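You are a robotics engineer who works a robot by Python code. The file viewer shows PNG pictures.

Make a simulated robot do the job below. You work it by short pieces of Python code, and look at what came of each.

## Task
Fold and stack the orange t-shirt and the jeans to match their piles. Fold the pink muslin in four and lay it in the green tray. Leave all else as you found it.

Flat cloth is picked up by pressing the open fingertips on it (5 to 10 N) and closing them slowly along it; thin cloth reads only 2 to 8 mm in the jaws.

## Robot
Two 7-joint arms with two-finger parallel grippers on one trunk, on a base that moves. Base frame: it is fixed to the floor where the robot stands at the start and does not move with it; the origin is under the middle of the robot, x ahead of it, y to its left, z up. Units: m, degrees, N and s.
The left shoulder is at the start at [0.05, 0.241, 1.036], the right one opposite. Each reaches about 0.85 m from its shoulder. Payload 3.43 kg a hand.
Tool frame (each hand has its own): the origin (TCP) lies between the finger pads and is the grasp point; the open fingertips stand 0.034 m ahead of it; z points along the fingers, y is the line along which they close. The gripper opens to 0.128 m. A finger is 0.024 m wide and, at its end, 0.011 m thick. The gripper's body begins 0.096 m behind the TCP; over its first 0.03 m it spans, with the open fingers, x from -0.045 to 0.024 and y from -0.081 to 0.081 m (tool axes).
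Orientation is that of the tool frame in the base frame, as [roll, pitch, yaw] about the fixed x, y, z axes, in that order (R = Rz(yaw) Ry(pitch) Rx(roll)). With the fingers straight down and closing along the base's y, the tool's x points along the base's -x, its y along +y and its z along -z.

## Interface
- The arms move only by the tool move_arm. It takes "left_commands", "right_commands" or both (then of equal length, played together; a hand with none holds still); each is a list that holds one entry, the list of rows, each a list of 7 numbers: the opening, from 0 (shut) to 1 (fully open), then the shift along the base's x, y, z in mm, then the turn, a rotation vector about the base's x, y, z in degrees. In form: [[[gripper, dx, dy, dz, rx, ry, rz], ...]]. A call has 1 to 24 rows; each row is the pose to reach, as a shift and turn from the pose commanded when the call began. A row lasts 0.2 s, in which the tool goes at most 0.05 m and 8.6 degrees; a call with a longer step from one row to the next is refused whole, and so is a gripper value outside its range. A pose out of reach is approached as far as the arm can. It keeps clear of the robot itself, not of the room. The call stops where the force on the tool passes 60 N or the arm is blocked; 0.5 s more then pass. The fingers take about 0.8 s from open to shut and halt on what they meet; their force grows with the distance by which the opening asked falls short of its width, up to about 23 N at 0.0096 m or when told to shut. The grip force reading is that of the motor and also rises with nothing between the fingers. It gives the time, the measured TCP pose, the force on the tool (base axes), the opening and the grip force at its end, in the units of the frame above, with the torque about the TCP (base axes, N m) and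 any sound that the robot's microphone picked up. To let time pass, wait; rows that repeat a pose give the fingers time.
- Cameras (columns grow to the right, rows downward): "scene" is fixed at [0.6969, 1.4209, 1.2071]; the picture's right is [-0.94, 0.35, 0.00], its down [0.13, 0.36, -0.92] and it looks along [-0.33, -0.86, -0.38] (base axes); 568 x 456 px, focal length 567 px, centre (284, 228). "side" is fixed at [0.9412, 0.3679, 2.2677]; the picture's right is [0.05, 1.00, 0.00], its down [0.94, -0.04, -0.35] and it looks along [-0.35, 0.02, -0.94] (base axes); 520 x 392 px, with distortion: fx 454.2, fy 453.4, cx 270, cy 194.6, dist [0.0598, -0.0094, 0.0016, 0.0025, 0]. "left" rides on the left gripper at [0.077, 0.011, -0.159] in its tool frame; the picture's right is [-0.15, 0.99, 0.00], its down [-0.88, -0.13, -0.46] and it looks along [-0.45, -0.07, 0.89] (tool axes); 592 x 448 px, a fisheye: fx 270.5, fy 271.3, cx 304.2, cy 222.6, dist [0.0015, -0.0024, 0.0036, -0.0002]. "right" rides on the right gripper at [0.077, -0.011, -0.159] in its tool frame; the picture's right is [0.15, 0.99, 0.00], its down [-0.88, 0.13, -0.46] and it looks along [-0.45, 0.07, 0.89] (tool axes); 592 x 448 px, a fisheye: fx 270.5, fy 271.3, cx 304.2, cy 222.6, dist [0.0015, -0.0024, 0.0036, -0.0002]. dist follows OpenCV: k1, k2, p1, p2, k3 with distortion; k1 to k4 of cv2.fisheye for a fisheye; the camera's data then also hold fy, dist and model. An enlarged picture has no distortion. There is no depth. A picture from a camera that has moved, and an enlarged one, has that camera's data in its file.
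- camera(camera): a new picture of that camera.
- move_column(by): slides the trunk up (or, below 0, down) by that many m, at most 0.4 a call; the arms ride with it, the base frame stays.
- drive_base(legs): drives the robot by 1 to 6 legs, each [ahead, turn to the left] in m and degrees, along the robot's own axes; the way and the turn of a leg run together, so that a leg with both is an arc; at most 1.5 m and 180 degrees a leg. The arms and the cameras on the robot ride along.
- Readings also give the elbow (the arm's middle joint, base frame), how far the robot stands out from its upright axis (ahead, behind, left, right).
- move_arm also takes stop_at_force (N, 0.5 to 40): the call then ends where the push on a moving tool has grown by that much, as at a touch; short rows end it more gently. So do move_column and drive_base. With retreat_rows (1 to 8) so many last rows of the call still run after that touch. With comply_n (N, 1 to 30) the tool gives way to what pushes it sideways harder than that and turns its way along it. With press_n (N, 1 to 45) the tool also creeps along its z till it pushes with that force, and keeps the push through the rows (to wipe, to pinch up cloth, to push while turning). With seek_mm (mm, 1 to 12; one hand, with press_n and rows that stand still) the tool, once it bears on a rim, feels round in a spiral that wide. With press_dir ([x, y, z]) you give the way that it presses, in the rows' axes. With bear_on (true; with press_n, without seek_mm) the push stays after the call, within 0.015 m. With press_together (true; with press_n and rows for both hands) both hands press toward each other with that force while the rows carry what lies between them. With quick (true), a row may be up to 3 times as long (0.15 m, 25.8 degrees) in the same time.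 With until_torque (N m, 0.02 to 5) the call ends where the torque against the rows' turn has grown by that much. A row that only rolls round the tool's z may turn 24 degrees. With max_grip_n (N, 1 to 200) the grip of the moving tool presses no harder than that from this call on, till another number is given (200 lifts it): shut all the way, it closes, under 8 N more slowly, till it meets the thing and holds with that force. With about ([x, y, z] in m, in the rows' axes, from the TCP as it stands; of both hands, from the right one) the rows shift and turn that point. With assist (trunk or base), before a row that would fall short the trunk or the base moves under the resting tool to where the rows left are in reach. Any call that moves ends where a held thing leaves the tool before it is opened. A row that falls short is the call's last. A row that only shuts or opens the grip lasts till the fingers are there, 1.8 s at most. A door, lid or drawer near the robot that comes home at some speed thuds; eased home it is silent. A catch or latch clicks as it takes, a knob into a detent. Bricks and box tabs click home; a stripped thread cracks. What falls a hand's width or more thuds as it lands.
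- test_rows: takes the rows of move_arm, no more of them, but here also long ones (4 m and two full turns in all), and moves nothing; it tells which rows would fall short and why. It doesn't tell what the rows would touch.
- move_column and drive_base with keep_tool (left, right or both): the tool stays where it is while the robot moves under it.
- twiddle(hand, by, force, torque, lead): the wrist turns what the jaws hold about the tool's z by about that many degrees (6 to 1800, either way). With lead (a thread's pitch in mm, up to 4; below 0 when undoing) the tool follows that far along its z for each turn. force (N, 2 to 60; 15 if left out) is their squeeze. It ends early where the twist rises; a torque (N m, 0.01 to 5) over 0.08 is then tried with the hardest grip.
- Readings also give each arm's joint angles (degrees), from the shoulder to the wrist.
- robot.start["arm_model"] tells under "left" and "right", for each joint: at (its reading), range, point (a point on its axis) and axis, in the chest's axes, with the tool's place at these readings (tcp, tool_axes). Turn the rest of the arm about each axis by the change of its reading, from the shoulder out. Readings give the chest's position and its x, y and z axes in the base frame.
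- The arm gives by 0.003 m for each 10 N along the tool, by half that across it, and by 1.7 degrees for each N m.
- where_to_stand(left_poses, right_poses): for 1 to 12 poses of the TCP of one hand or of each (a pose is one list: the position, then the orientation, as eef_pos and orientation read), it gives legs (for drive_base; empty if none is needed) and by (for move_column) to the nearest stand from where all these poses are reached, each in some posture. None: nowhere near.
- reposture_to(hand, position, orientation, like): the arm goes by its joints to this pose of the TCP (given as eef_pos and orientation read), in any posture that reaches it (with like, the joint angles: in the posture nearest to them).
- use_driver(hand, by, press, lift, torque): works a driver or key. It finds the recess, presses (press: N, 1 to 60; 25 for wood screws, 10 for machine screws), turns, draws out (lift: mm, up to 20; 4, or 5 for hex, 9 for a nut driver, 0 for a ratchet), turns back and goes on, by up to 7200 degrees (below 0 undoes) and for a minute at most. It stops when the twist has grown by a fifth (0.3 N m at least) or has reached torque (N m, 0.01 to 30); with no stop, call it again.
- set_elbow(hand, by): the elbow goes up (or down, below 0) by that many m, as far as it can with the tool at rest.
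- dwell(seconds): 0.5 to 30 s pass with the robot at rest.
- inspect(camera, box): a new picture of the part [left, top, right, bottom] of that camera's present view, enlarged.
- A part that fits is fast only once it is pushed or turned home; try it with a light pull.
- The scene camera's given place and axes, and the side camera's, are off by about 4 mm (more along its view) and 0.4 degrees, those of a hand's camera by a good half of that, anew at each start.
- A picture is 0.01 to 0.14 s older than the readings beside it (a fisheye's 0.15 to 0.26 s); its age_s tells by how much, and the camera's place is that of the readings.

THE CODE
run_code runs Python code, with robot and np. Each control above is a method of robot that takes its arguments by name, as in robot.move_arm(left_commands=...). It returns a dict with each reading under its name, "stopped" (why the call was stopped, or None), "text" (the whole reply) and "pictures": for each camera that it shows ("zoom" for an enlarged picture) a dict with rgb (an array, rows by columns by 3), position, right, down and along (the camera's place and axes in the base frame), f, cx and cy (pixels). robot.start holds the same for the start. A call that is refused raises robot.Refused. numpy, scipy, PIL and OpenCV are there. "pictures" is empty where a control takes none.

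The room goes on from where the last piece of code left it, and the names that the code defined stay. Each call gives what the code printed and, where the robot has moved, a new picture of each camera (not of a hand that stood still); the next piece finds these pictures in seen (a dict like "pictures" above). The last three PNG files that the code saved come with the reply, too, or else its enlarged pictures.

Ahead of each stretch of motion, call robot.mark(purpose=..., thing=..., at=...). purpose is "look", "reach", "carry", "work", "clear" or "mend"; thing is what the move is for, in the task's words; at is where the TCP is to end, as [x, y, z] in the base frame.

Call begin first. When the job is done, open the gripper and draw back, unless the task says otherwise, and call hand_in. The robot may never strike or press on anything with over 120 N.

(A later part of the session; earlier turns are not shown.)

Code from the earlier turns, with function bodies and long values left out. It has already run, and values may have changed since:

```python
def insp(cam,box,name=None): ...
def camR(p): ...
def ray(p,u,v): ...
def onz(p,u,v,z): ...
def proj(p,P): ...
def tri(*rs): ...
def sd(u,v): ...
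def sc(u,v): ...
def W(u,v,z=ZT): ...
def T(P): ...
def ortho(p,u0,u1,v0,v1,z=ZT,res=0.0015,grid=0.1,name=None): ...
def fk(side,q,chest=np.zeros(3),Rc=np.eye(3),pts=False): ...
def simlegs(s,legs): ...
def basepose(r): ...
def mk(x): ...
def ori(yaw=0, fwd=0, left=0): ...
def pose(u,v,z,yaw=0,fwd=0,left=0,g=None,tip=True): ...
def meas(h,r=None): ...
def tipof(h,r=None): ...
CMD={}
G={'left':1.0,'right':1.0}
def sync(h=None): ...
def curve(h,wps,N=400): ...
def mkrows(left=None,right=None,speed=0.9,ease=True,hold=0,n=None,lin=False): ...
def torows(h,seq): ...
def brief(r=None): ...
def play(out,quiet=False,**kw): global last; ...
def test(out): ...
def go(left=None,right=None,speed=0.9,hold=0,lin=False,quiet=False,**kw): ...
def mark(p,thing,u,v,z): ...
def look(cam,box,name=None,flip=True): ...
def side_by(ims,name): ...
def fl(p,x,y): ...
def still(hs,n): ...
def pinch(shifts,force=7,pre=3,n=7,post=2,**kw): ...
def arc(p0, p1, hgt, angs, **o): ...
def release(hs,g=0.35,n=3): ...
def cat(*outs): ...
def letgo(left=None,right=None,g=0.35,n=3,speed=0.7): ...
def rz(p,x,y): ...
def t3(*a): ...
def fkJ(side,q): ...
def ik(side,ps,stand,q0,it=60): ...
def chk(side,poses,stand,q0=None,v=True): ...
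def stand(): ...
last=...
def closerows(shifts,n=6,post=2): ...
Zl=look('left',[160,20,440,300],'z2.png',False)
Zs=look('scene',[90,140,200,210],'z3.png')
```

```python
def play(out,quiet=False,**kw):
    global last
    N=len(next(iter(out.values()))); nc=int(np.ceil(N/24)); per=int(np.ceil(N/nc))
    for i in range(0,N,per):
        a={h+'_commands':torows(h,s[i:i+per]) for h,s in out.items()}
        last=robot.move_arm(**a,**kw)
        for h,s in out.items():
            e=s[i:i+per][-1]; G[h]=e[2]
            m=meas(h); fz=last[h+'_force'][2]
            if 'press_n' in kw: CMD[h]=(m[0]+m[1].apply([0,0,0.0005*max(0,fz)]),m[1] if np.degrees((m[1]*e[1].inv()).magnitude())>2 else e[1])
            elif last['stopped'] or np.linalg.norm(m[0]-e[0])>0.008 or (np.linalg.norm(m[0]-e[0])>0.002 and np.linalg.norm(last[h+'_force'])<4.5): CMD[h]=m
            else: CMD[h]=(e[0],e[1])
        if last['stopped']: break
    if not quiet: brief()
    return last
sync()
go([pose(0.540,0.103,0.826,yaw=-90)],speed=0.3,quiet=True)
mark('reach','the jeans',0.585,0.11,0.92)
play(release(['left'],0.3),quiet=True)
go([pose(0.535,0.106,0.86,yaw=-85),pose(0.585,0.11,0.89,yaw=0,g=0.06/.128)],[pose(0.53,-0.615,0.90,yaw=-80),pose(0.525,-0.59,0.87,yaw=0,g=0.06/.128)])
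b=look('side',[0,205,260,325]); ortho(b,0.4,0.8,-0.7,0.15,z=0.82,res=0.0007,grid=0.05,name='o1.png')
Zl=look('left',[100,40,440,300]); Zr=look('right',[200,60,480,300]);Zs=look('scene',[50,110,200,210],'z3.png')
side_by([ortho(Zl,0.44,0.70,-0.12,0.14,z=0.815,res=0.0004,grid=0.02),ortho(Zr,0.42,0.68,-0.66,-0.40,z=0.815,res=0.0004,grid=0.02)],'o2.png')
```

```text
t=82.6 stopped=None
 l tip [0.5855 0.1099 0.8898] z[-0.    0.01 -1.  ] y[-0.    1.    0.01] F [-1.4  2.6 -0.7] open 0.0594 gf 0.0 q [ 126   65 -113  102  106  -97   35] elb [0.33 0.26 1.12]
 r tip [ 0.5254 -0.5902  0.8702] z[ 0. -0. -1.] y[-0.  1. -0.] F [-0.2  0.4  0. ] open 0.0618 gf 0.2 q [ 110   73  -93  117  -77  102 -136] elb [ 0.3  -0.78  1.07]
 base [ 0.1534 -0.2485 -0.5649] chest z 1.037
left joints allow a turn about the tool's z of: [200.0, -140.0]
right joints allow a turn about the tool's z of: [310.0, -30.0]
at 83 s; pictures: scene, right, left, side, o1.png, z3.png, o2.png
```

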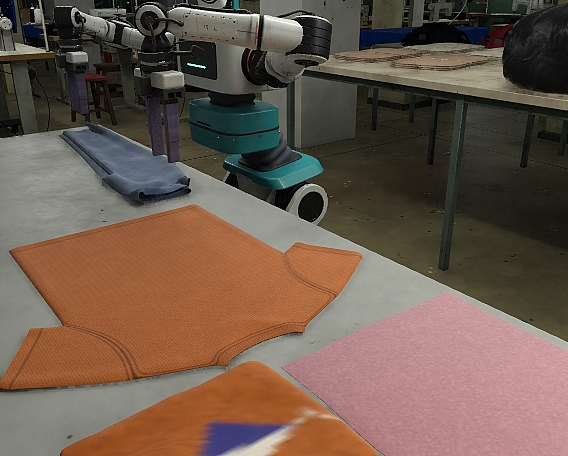

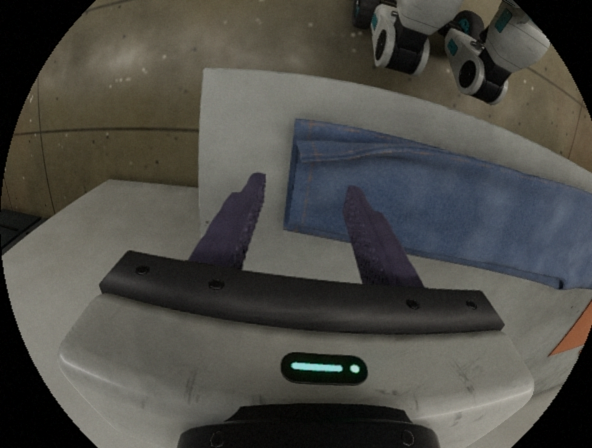

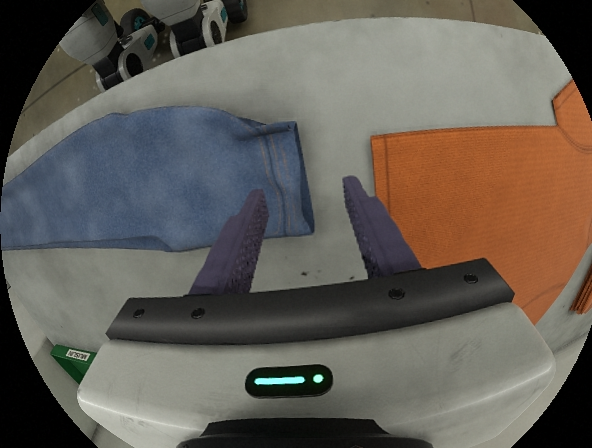

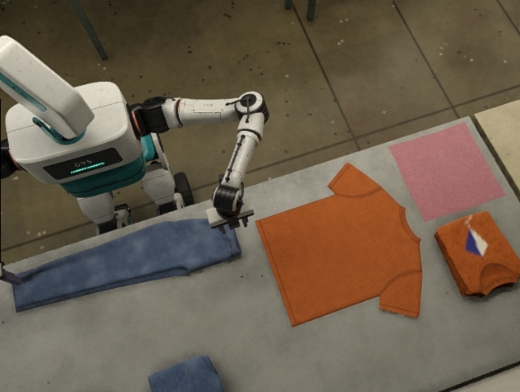

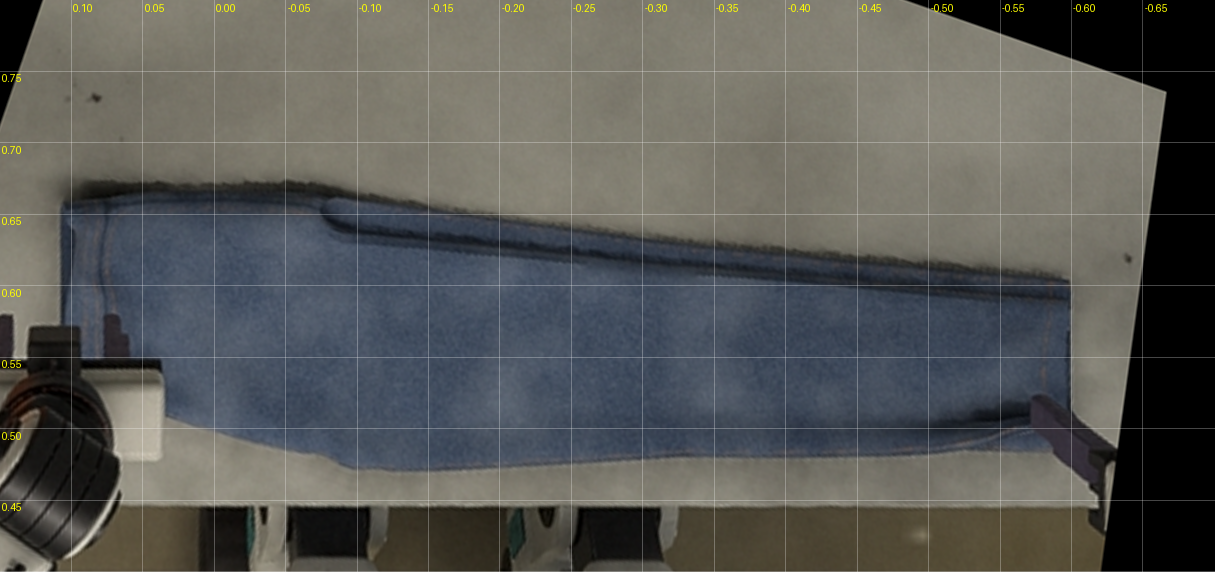

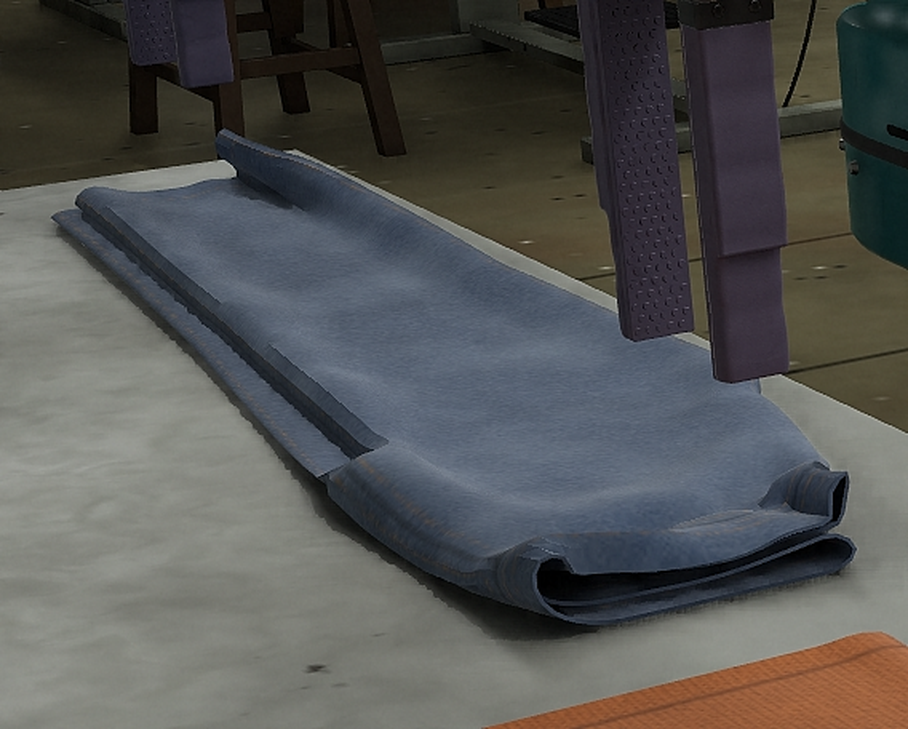

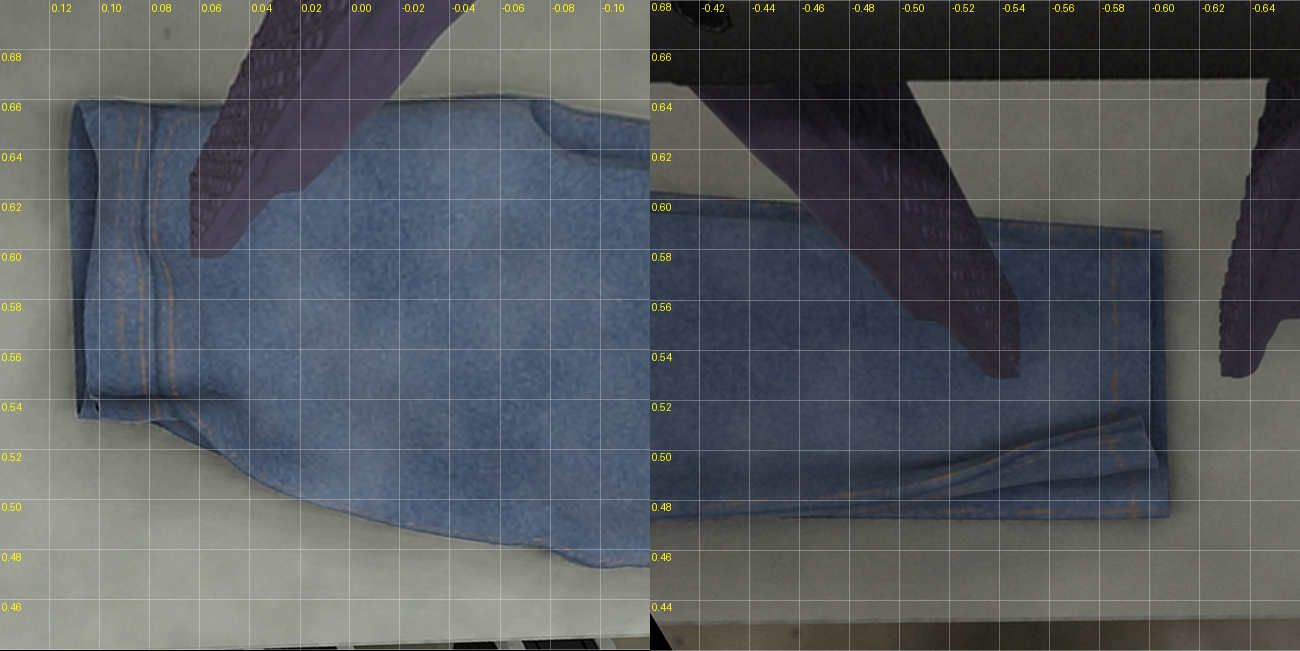

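```python
def epose(P,d,gap,z,yaw,tilt,g=None):
    # P: place of the inner finger's pad corner, d: direction into the cloth; fingers lean so that the outer one is lower
    d=np.array(d,float); s=np.sin(np.radians(tilt)); c=np.cos(np.radians(tilt))
    q=np.array(P)-d*gap/2*c
    return pose(q[0],q[1],z-gap/2*s,yaw=yaw,fwd=tilt*d[0],left=tilt*d[1],g=g)
def epinch(spec,force=7,pre=3,n=8,post=2):
    # spec: hand -> dict(P,d,gap,end,z,yaw,t0,t1)
    out={}
    for h,s in spec.items():
        p0=epose(s['P'],s['d'],s['gap'],s['z'],s['yaw'],s['t0'])[0]; off=CMD[h][0]-p0
        seq=[(CMD[h][0],CMD[h][1],G[h])]*pre
        for i in range(1,n+1):
            gp=s['gap']*(1-i/n); ge=max(gp,s['end']); f=(s['gap']-ge)/(s['gap']-s['end'])
            p,R,_=epose(s['P'],s['d'],ge,s['z'],s['yaw'],s['t0']+(s['t1']-s['t0'])*f)
            seq.append((p+off,R,gp/.128))
        out[h]=seq+[seq[-1]]*post
    return play(out,press_n=force)
def eapp(s,up=0.03): return [epose(s['P'],s['d'],s['gap'],s['z']+up,s['yaw'],s['t0'],g=s['gap']/.128),epose(s['P'],s['d'],s['gap'],s['z'],s['yaw'],s['t0'])]
SP={'right':dict(P=(0.535,-0.558),d=(0,1),gap=0.054,end=0.012,z=0.808,yaw=0,t0=3,t1=7),
    'left':dict(P=(0.592,0.060),d=(0,-1),gap=0.057,end=0.012,z=0.808,yaw=0,t0=3,t1=7)}
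mark('reach','the jeans',0.535,-0.585,0.84)
go(eapp(SP['left']),eapp(SP['right']),speed=0.6,quiet=True)
play(still(['left','right'],4),press_n=7)
a=look('left',[220,90,400,270],'z1.png',False); b=look('right',[220,90,400,270],'z2.png',False)
```

```text
t=84.9 stopped=None
 l tip [0.5926 0.0879 0.8038] z[ 0.   -0.05 -1.  ] y[ 0.01  1.   -0.05] F [-1.5  3.9  7.7] open 0.0560 gf 0.1 q [ 117   66 -117  105  102  -83   36] elb [0.34 0.27 1.09]
 r tip [ 0.535 -0.585  0.803] z[ 0.    0.05 -1.  ] y[-0.    1.    0.05] F [-0.9 -1.   7.1] open 0.0536 gf 0.0 q [ 102   74  -96  117  -83   91 -138] elb [ 0.3  -0.78  1.05]
 base [ 0.1525 -0.2484 -0.5649] chest z 1.036
left joints allow a turn about the tool's z of: [210.0, -140.0]
right joints allow a turn about the tool's z of: [310.0, -30.0]
at 85 s; pictures: scene, right, left, side, z1.png, z2.png
```

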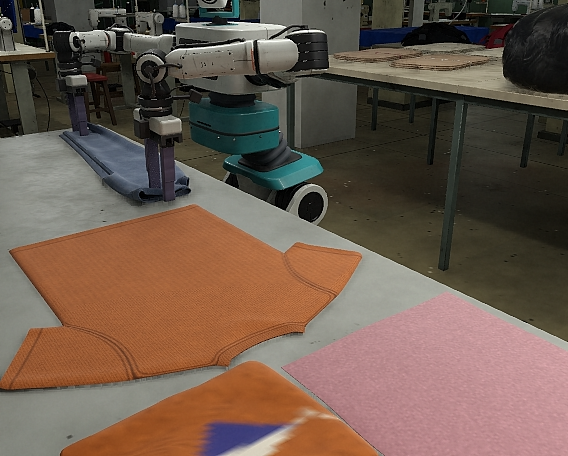

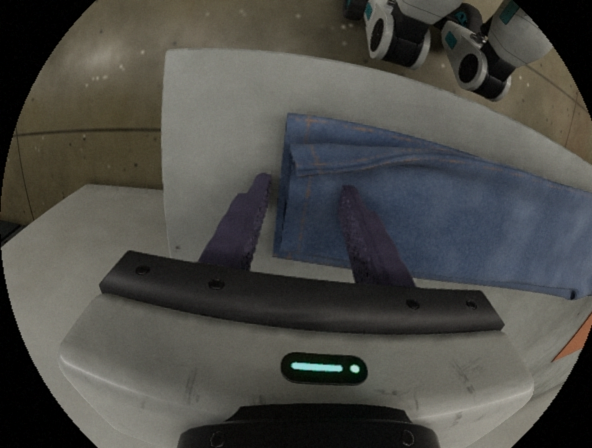

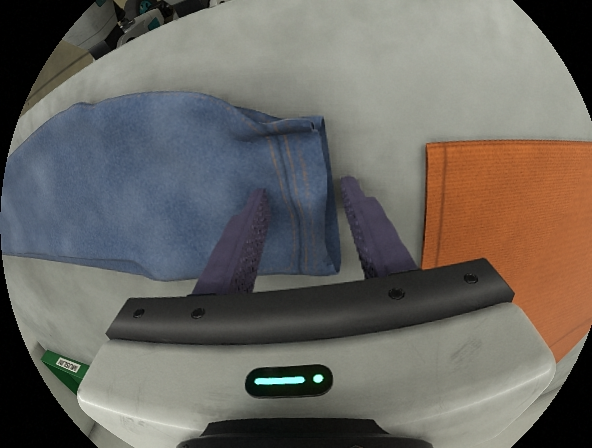

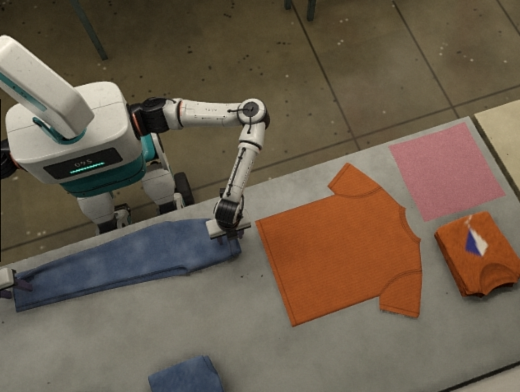

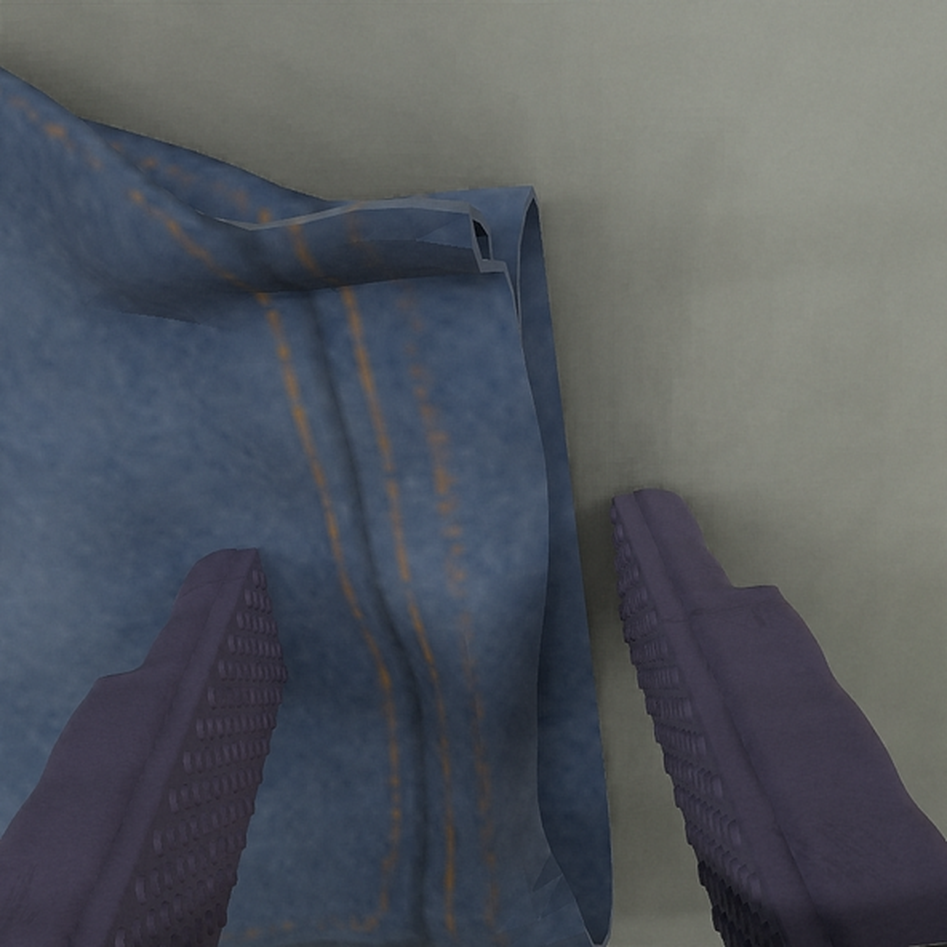

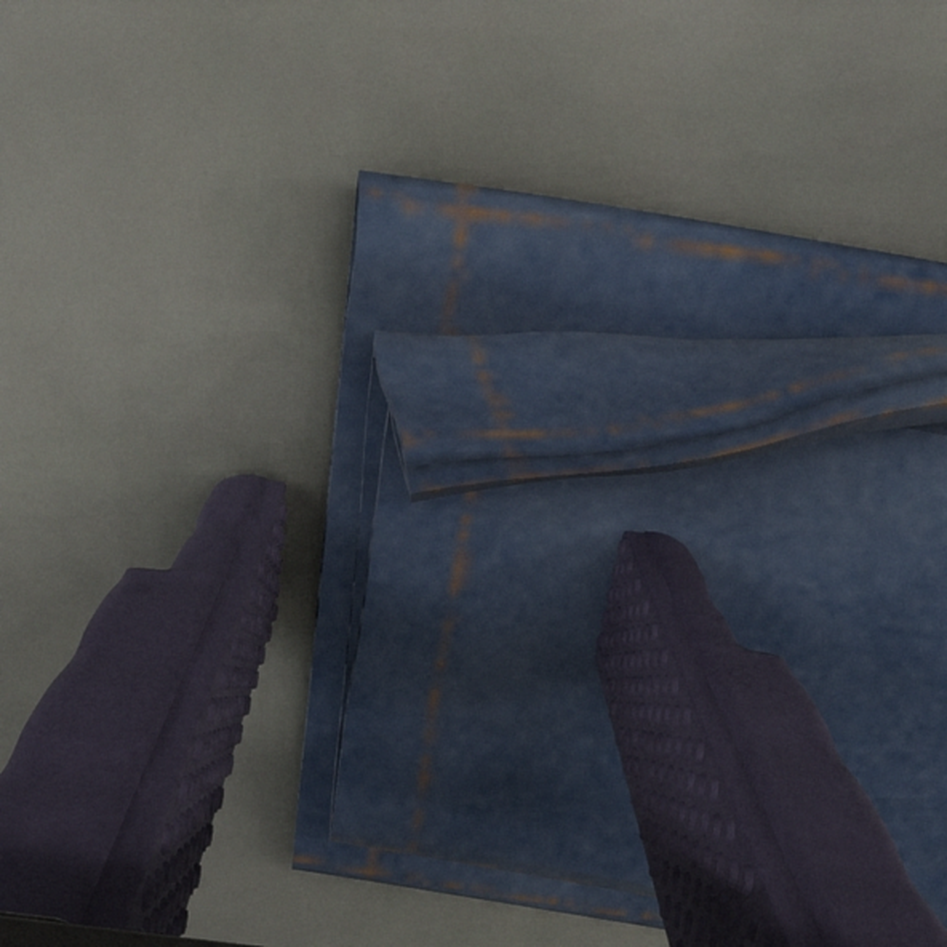

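```python
epinch(SP,pre=0,n=8,post=3)
a=look('left',[200,70,420,290],'z1.png',False); b=look('right',[200,70,420,290],'z2.png',False); Zs=look('scene',[50,110,200,210],'z3.png')
```

```text
t=87.4 stopped=None
 l tip [0.5922 0.066  0.8057] z[ 0.   -0.13 -0.99] y[ 0.01  0.99 -0.13] F [0.2 6.  5.8] open 0.0144 gf 21.5 q [ 116   66 -115  105  106  -82   36] elb [0.34 0.27 1.09]
 r tip [ 0.5354 -0.5642  0.8036] z[ 0.01  0.12 -0.99] y[0.   0.99 0.12] F [-0.5 -2.8  7.9] open 0.0086 gf 19.5 q [ 100   74  -95  117  -80   88 -137] elb [ 0.3  -0.78  1.05]
 base [ 0.1525 -0.2485 -0.5704] chest z 1.036
left joints allow a turn about the tool's z of: [210.0, -140.0]
right joints allow a turn about the tool's z of: [310.0, -30.0]
at 87 s; pictures: scene, right, left, side, z1.png, z2.png, z3.png
```

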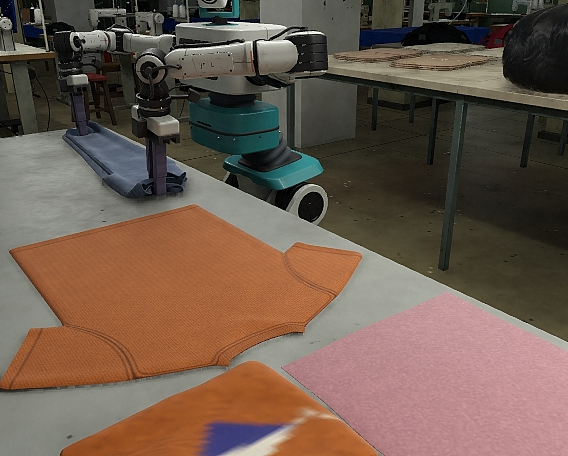

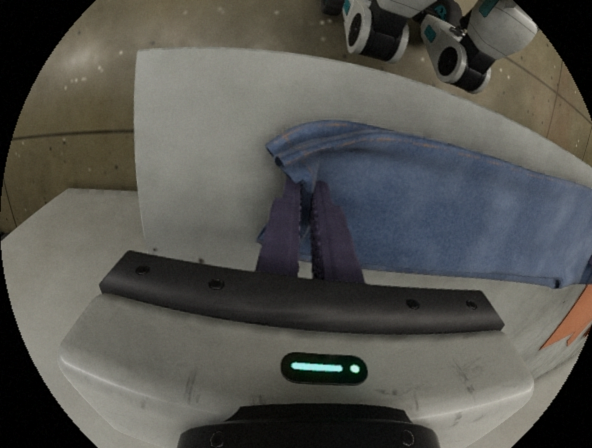

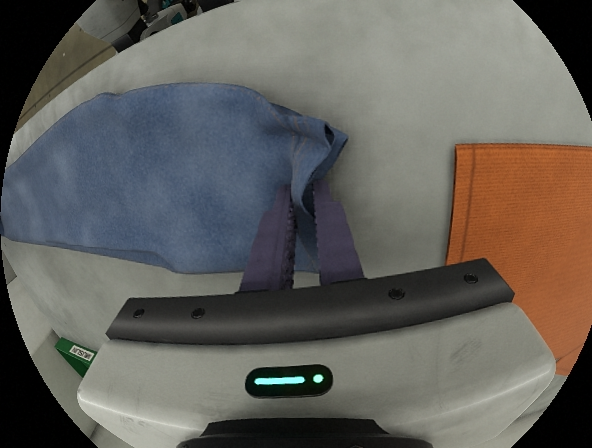

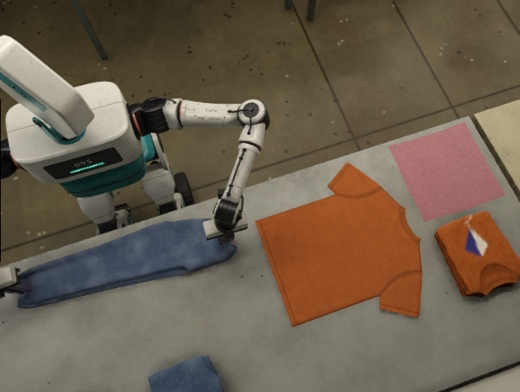

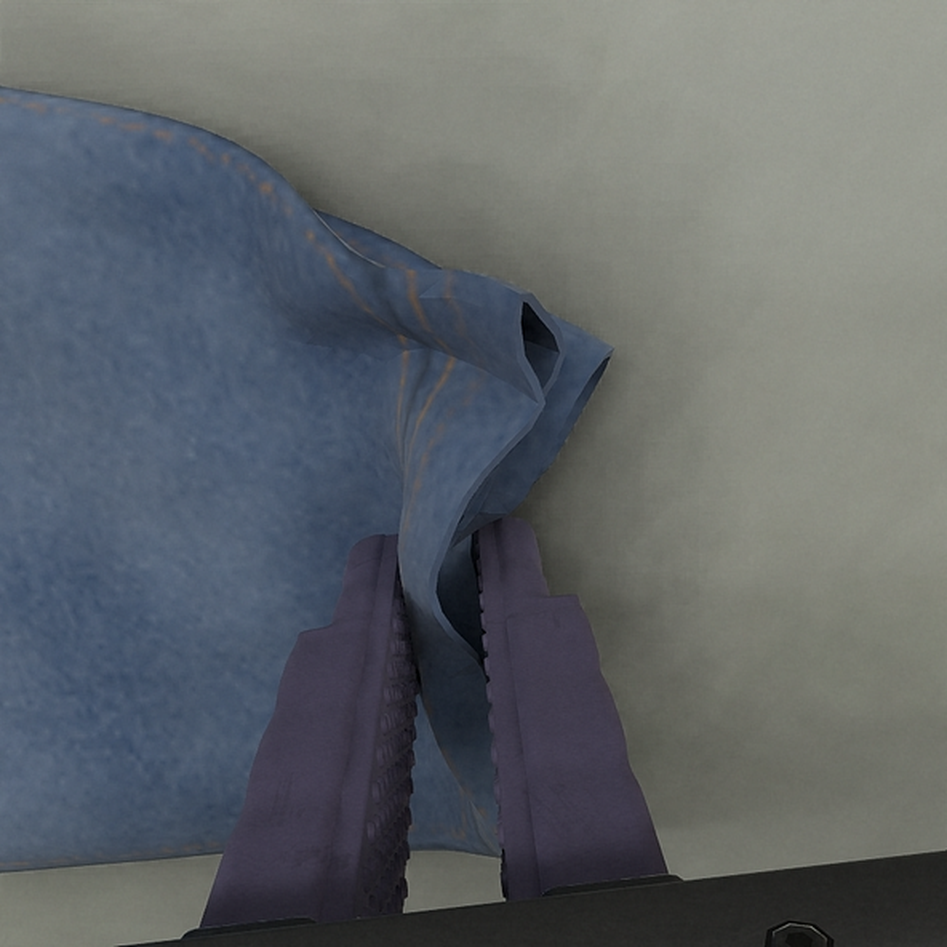

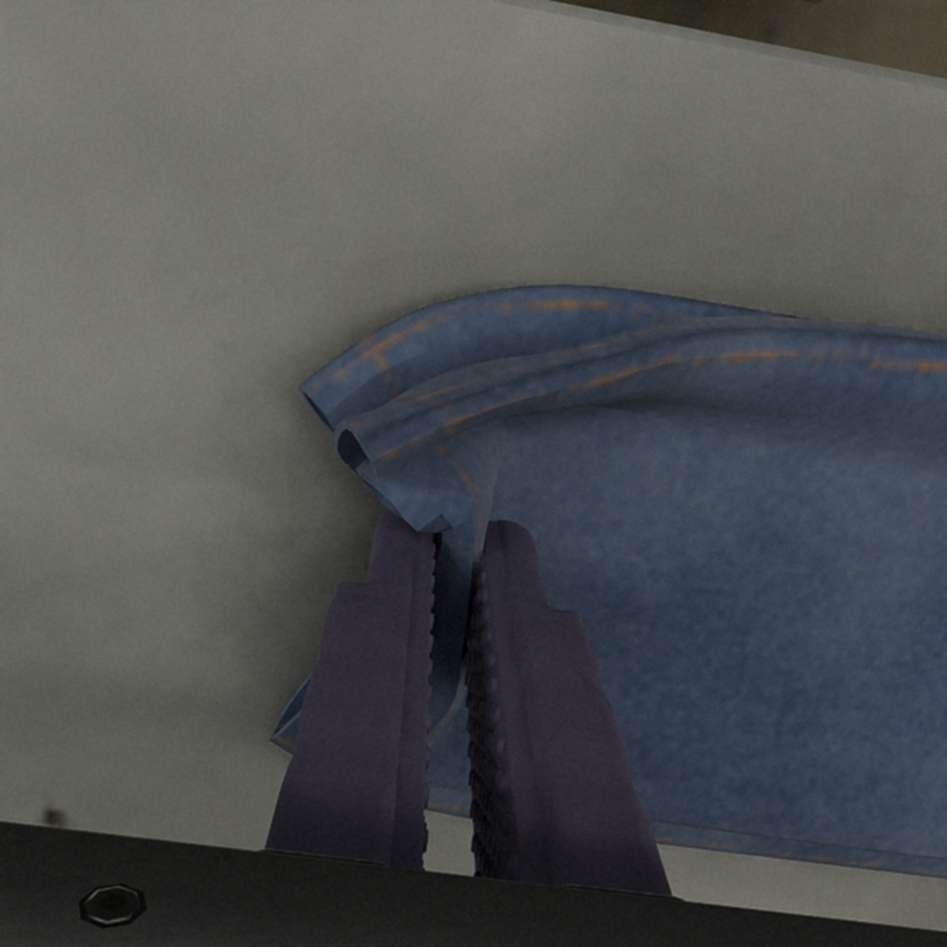

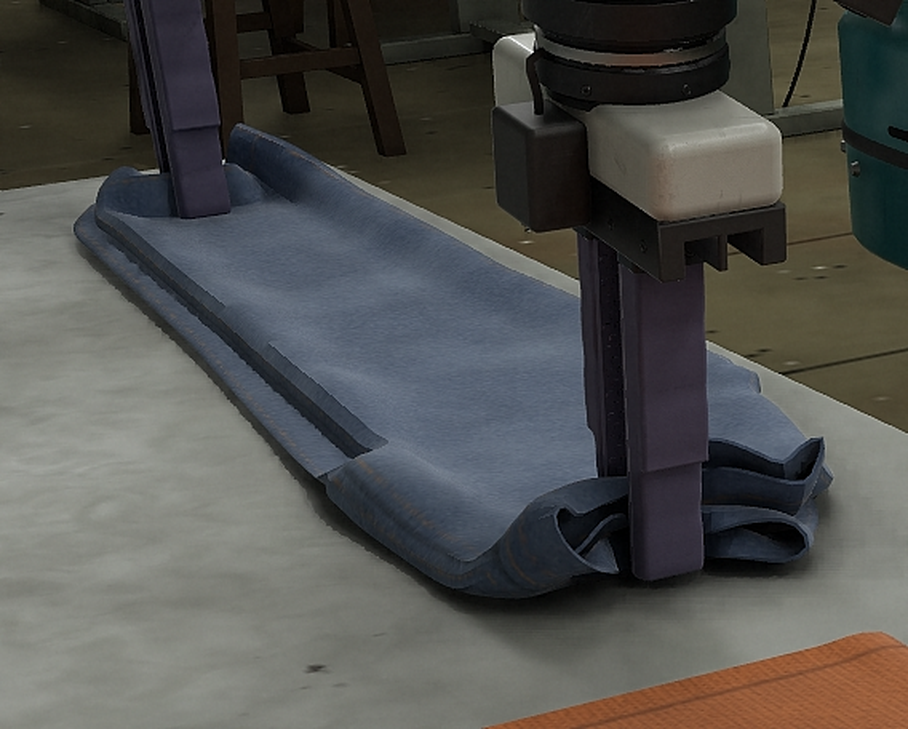

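```python
mark('work','the jeans',0.535,-0.275,0.857)
w=arc((0.535,-0.564,0.805),(0.535,-0.283,0.827),0.118,[20,45,70,95,120,145,165,180],left=lambda a:7-32*(a/180)**1.5)
out=mkrows(None,w,speed=0.6); test(out); play(out)
b=look('side',[0,205,260,325]); ortho(b,0.4,0.8,-0.7,0.15,z=0.82,res=0.0007,grid=0.05,name='o1.png')
Zr=look('right',[100,40,440,300],'z2.png',False);Zs=look('scene',[50,110,200,210],'z3.png')
```

```text
every row is in reach
t=90.8 stopped=None
 l tip [0.5923 0.066  0.8057] z[-0.   -0.13 -0.99] y[ 0.01  0.99 -0.13] F [-0.1  4.9  5. ] open 0.0144 gf 21.2 q [ 116   66 -116  105  106  -82   36] elb [0.34 0.27 1.09]
 r tip [ 0.5345 -0.2822  0.8277] z[ 0.01 -0.42 -0.91] y[-0.    0.91 -0.42] F [0.8 0.2 1.2] open 0.0080 gf 17.4 q [ 110   -3 -105   89  -71  100  -95] elb [ 0.49 -0.46  1.14]
 base [ 0.1528 -0.2486 -0.5649] chest z 1.037
right joints allow a turn about the tool's z of: [190.0, -80.0]
at 91 s; pictures: scene, right, side, o1.png, z2.png, z3.png
```

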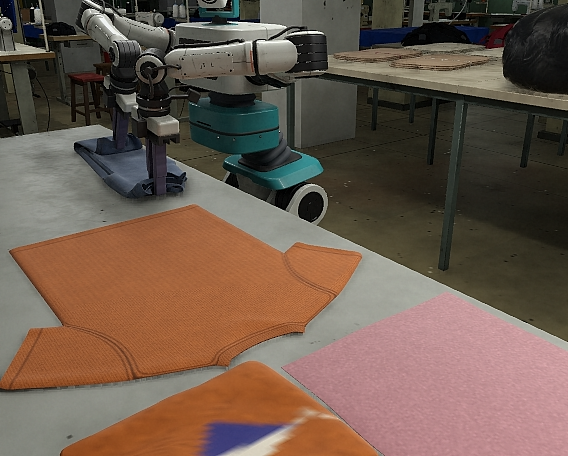

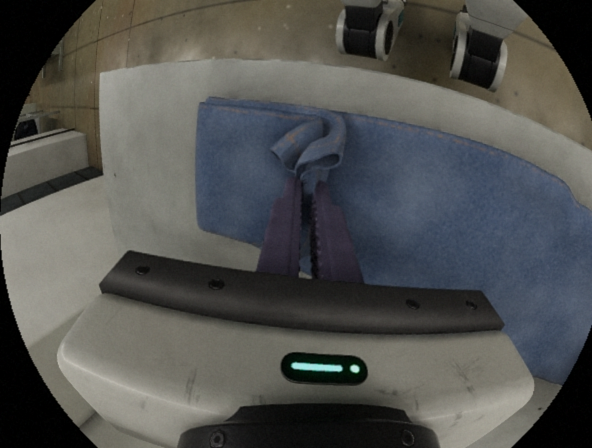

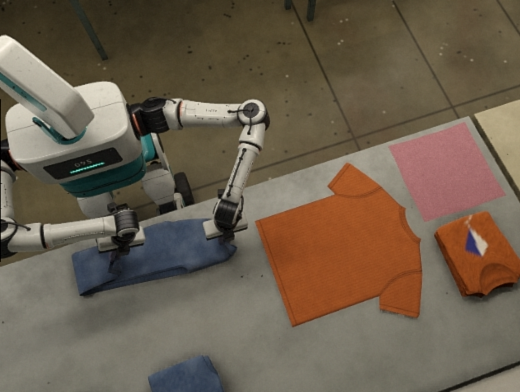

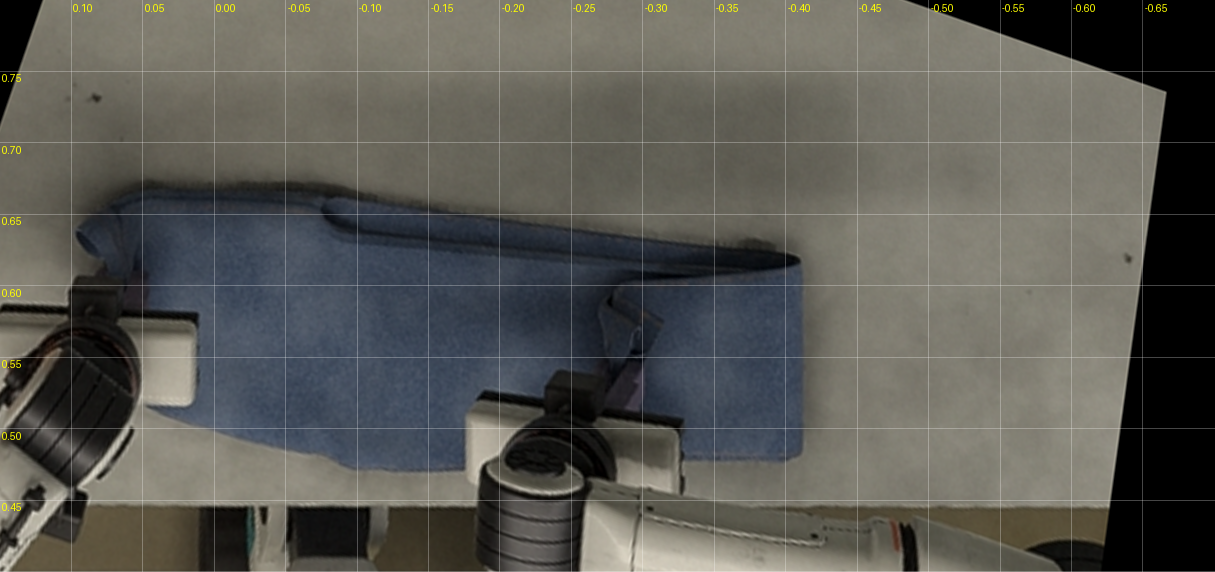

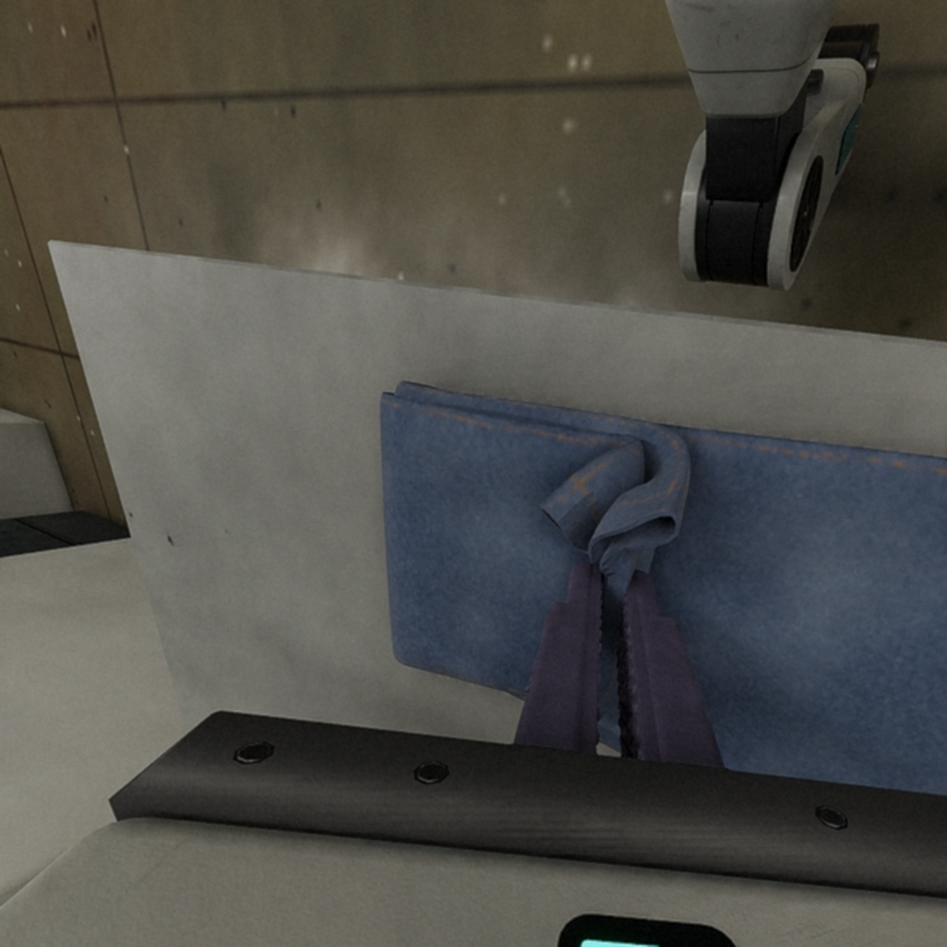

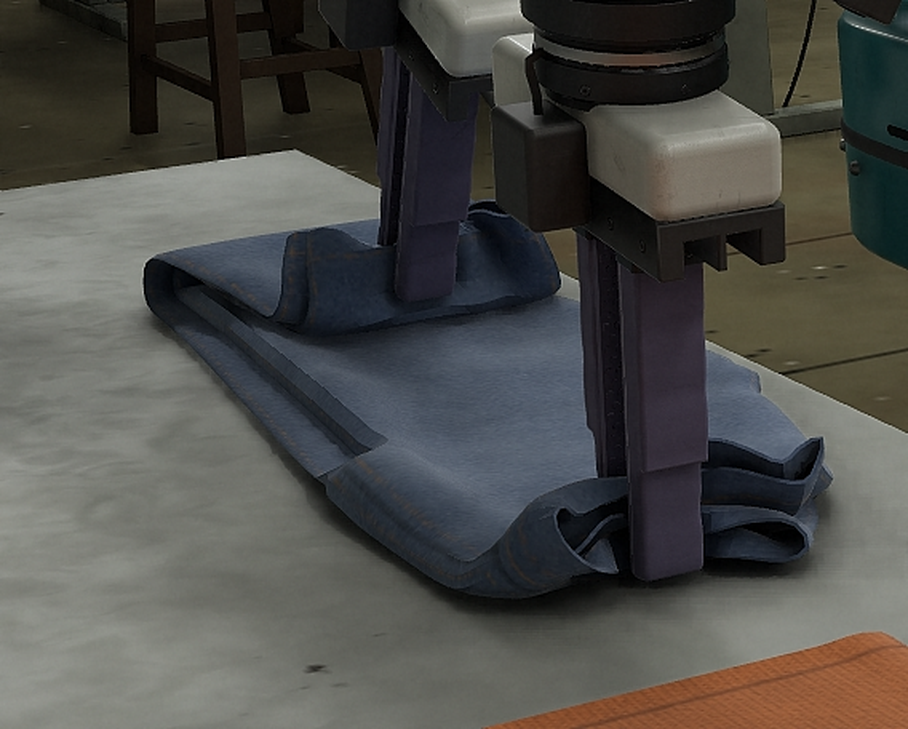

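```python
mark('clear','the jeans',0.535,-0.27,0.865)
go(None,[pose(0.535,-0.275,0.831,left=-12,g=0.04/.128),pose(0.535,-0.265,0.832,left=0,g=0.08/.128)],speed=0.5,hold=2)
Zr=look('right',[180,60,440,300],'z2.png',False);Zs=look('scene',[60,115,170,185],'z3.png')
```

```text
t=92.5 stopped=None
 l tip [0.5923 0.066  0.8056] z[-0.   -0.13 -0.99] y[ 0.01  0.99 -0.13] F [-0.1  4.9  5.2] open 0.0144 gf 21.3 q [ 116   66 -115  105  106  -81   36] elb [0.34 0.27 1.09]
 r tip [ 0.5344 -0.265   0.8327] z[ 0.01 -0.01 -1.  ] y[-0.    1.   -0.01] F [-0.1 -0.1 -0.8] open 0.0800 gf 0.1 q [108  16 -97 104 -74  84 -95] elb [ 0.49 -0.56  1.13]
 base [ 0.1529 -0.2486 -0.5649] chest z 1.037
right joints allow a turn about the tool's z of: [310.0, -80.0]
at 93 s; pictures: scene, right, side, z2.png, z3.png
```

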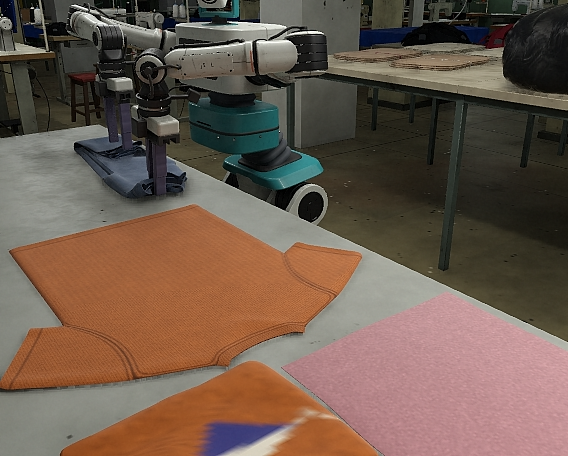

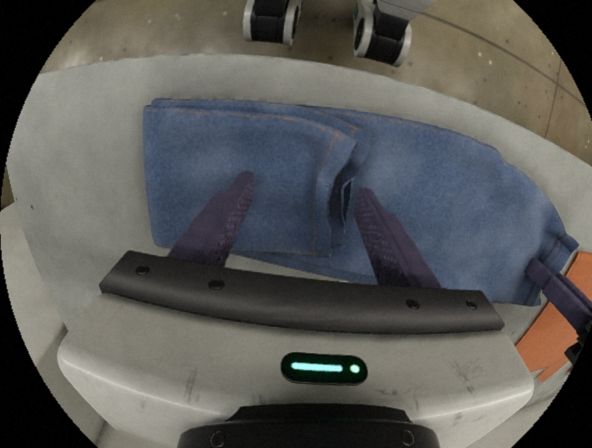

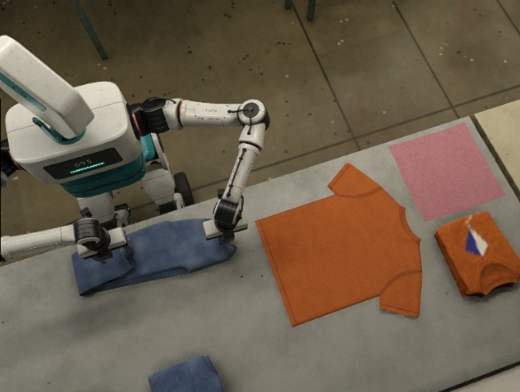

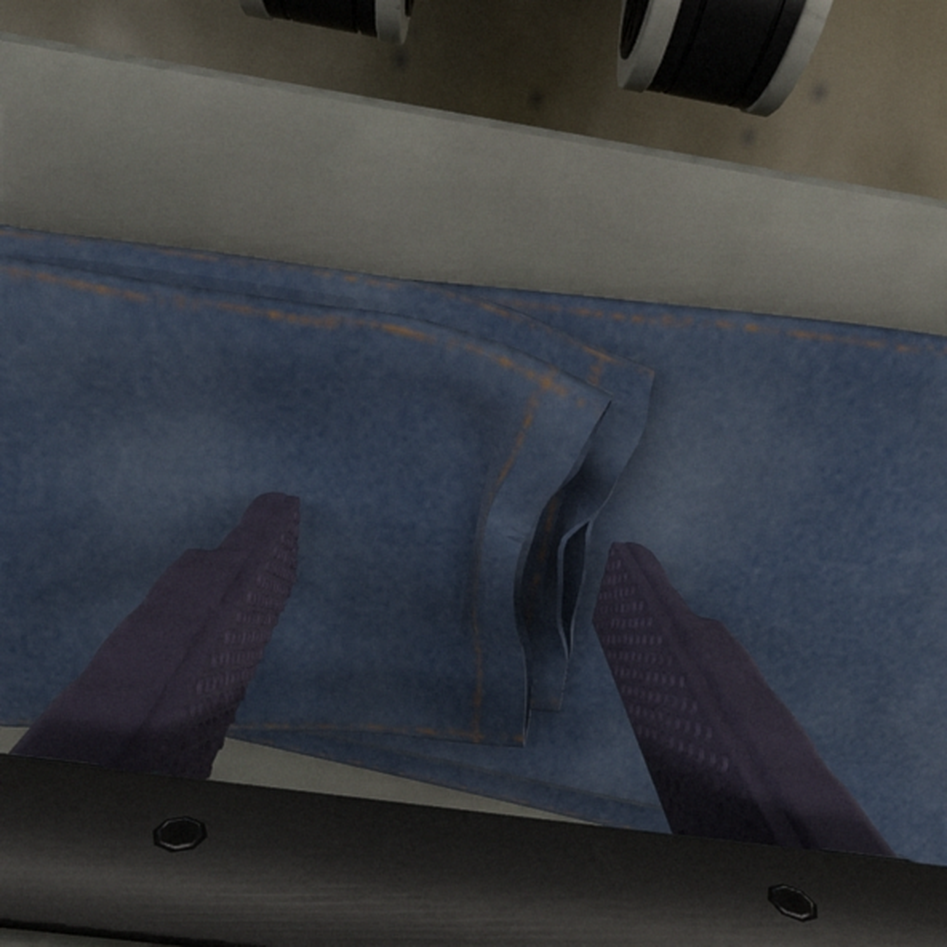

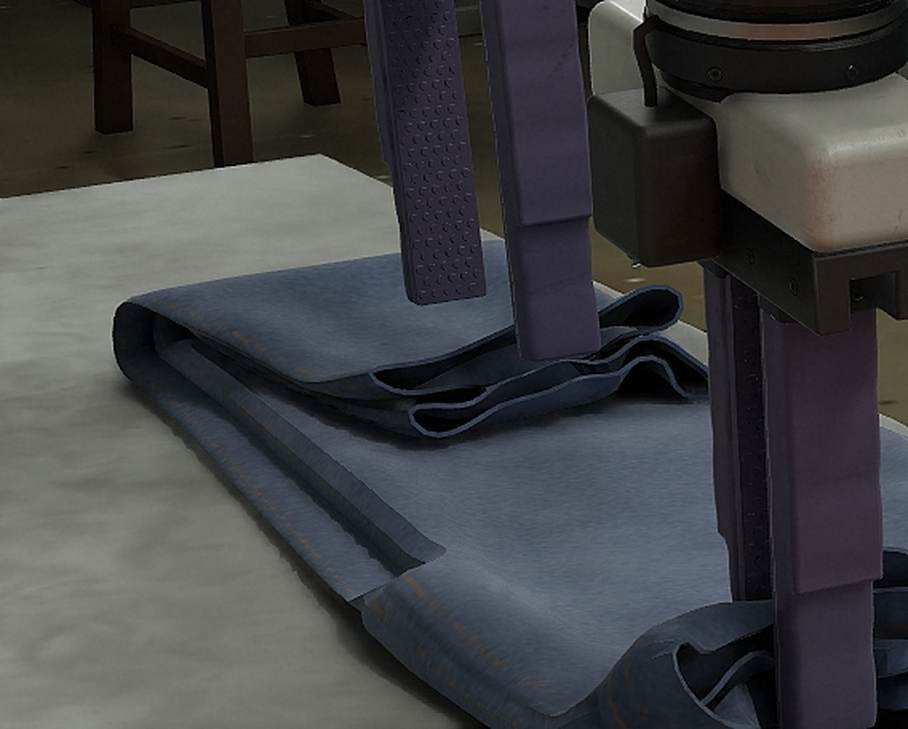

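```python
mark('work','the jeans',0.592,-0.375,0.872)
an=[20,45,70,95,120,145,165,180]
wl=arc((0.592,0.066,0.806),(0.592,-0.362,0.838),0.178,an,left=lambda a:-7+25*(a/180)**1.5)
wr=[pose(0.535,-0.28,0.885),pose(0.53,-0.37,0.93,yaw=-10),pose(0.52,-0.47,0.94,yaw=-25),pose(0.51,-0.57,0.94,yaw=-45),pose(0.50,-0.64,0.94,yaw=-65),pose(0.50,-0.67,0.94,yaw=-80),pose(0.50,-0.68,0.94,yaw=-88),pose(0.50,-0.68,0.94,yaw=-90)]
out=mkrows(wl,wr,speed=0.8); print(len(out['left'])); test(out); play(out)
b=look('side',[0,205,260,325]); ortho(b,0.4,0.8,-0.7,0.15,z=0.825,res=0.0007,grid=0.05,name='o1.png')
Zl=look('left',[160,40,520,300],'z2.png',False);Zs=look('scene',[50,110,200,210],'z3.png')
```

```text
18
left hand would fall short: row 16, 17, 18 (row 16: the arm would meet the robot's body; short by 0.032 m and 2.0 degrees; no clear posture reaches the last pose from here; with assist the robot looks for a place from which the rows are in reach)
t=97.1 stopped=None
 l tip [ 0.5918 -0.3344  0.9207] z[-0.    0.21 -0.98] y[0.   0.98 0.21] F [ 0.4  3.8 -2.5] open 0.0136 gf 19.6 q [ 110  -17  -88   52  103 -110   70] elb [ 0.48 -0.12  1.14]
 r tip [ 0.4998 -0.6793  0.9408] z[-0.  0. -1.] y[ 1.    0.06 -0.  ] F [-1.8 -0.7  0. ] open 0.0800 gf 0.0 q [ 129   80 -100  107  -74  115  -65] elb [ 0.25 -0.79  1.08]
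 base [ 0.1533 -0.2483 -0.5594] chest z 1.037
left hand out of reach, approached as far as the arm can: row 16 (row 16: the arm would meet the robot's body; short by 0.032 m and 2.0 degrees)
left joints allow a turn about the tool's z of: [240.0, 0.0]
right joints allow a turn about the tool's z of: [230.0, -100.0]
at 97 s; pictures: scene, right, left, side, o1.png, z2.png, z3.png
```

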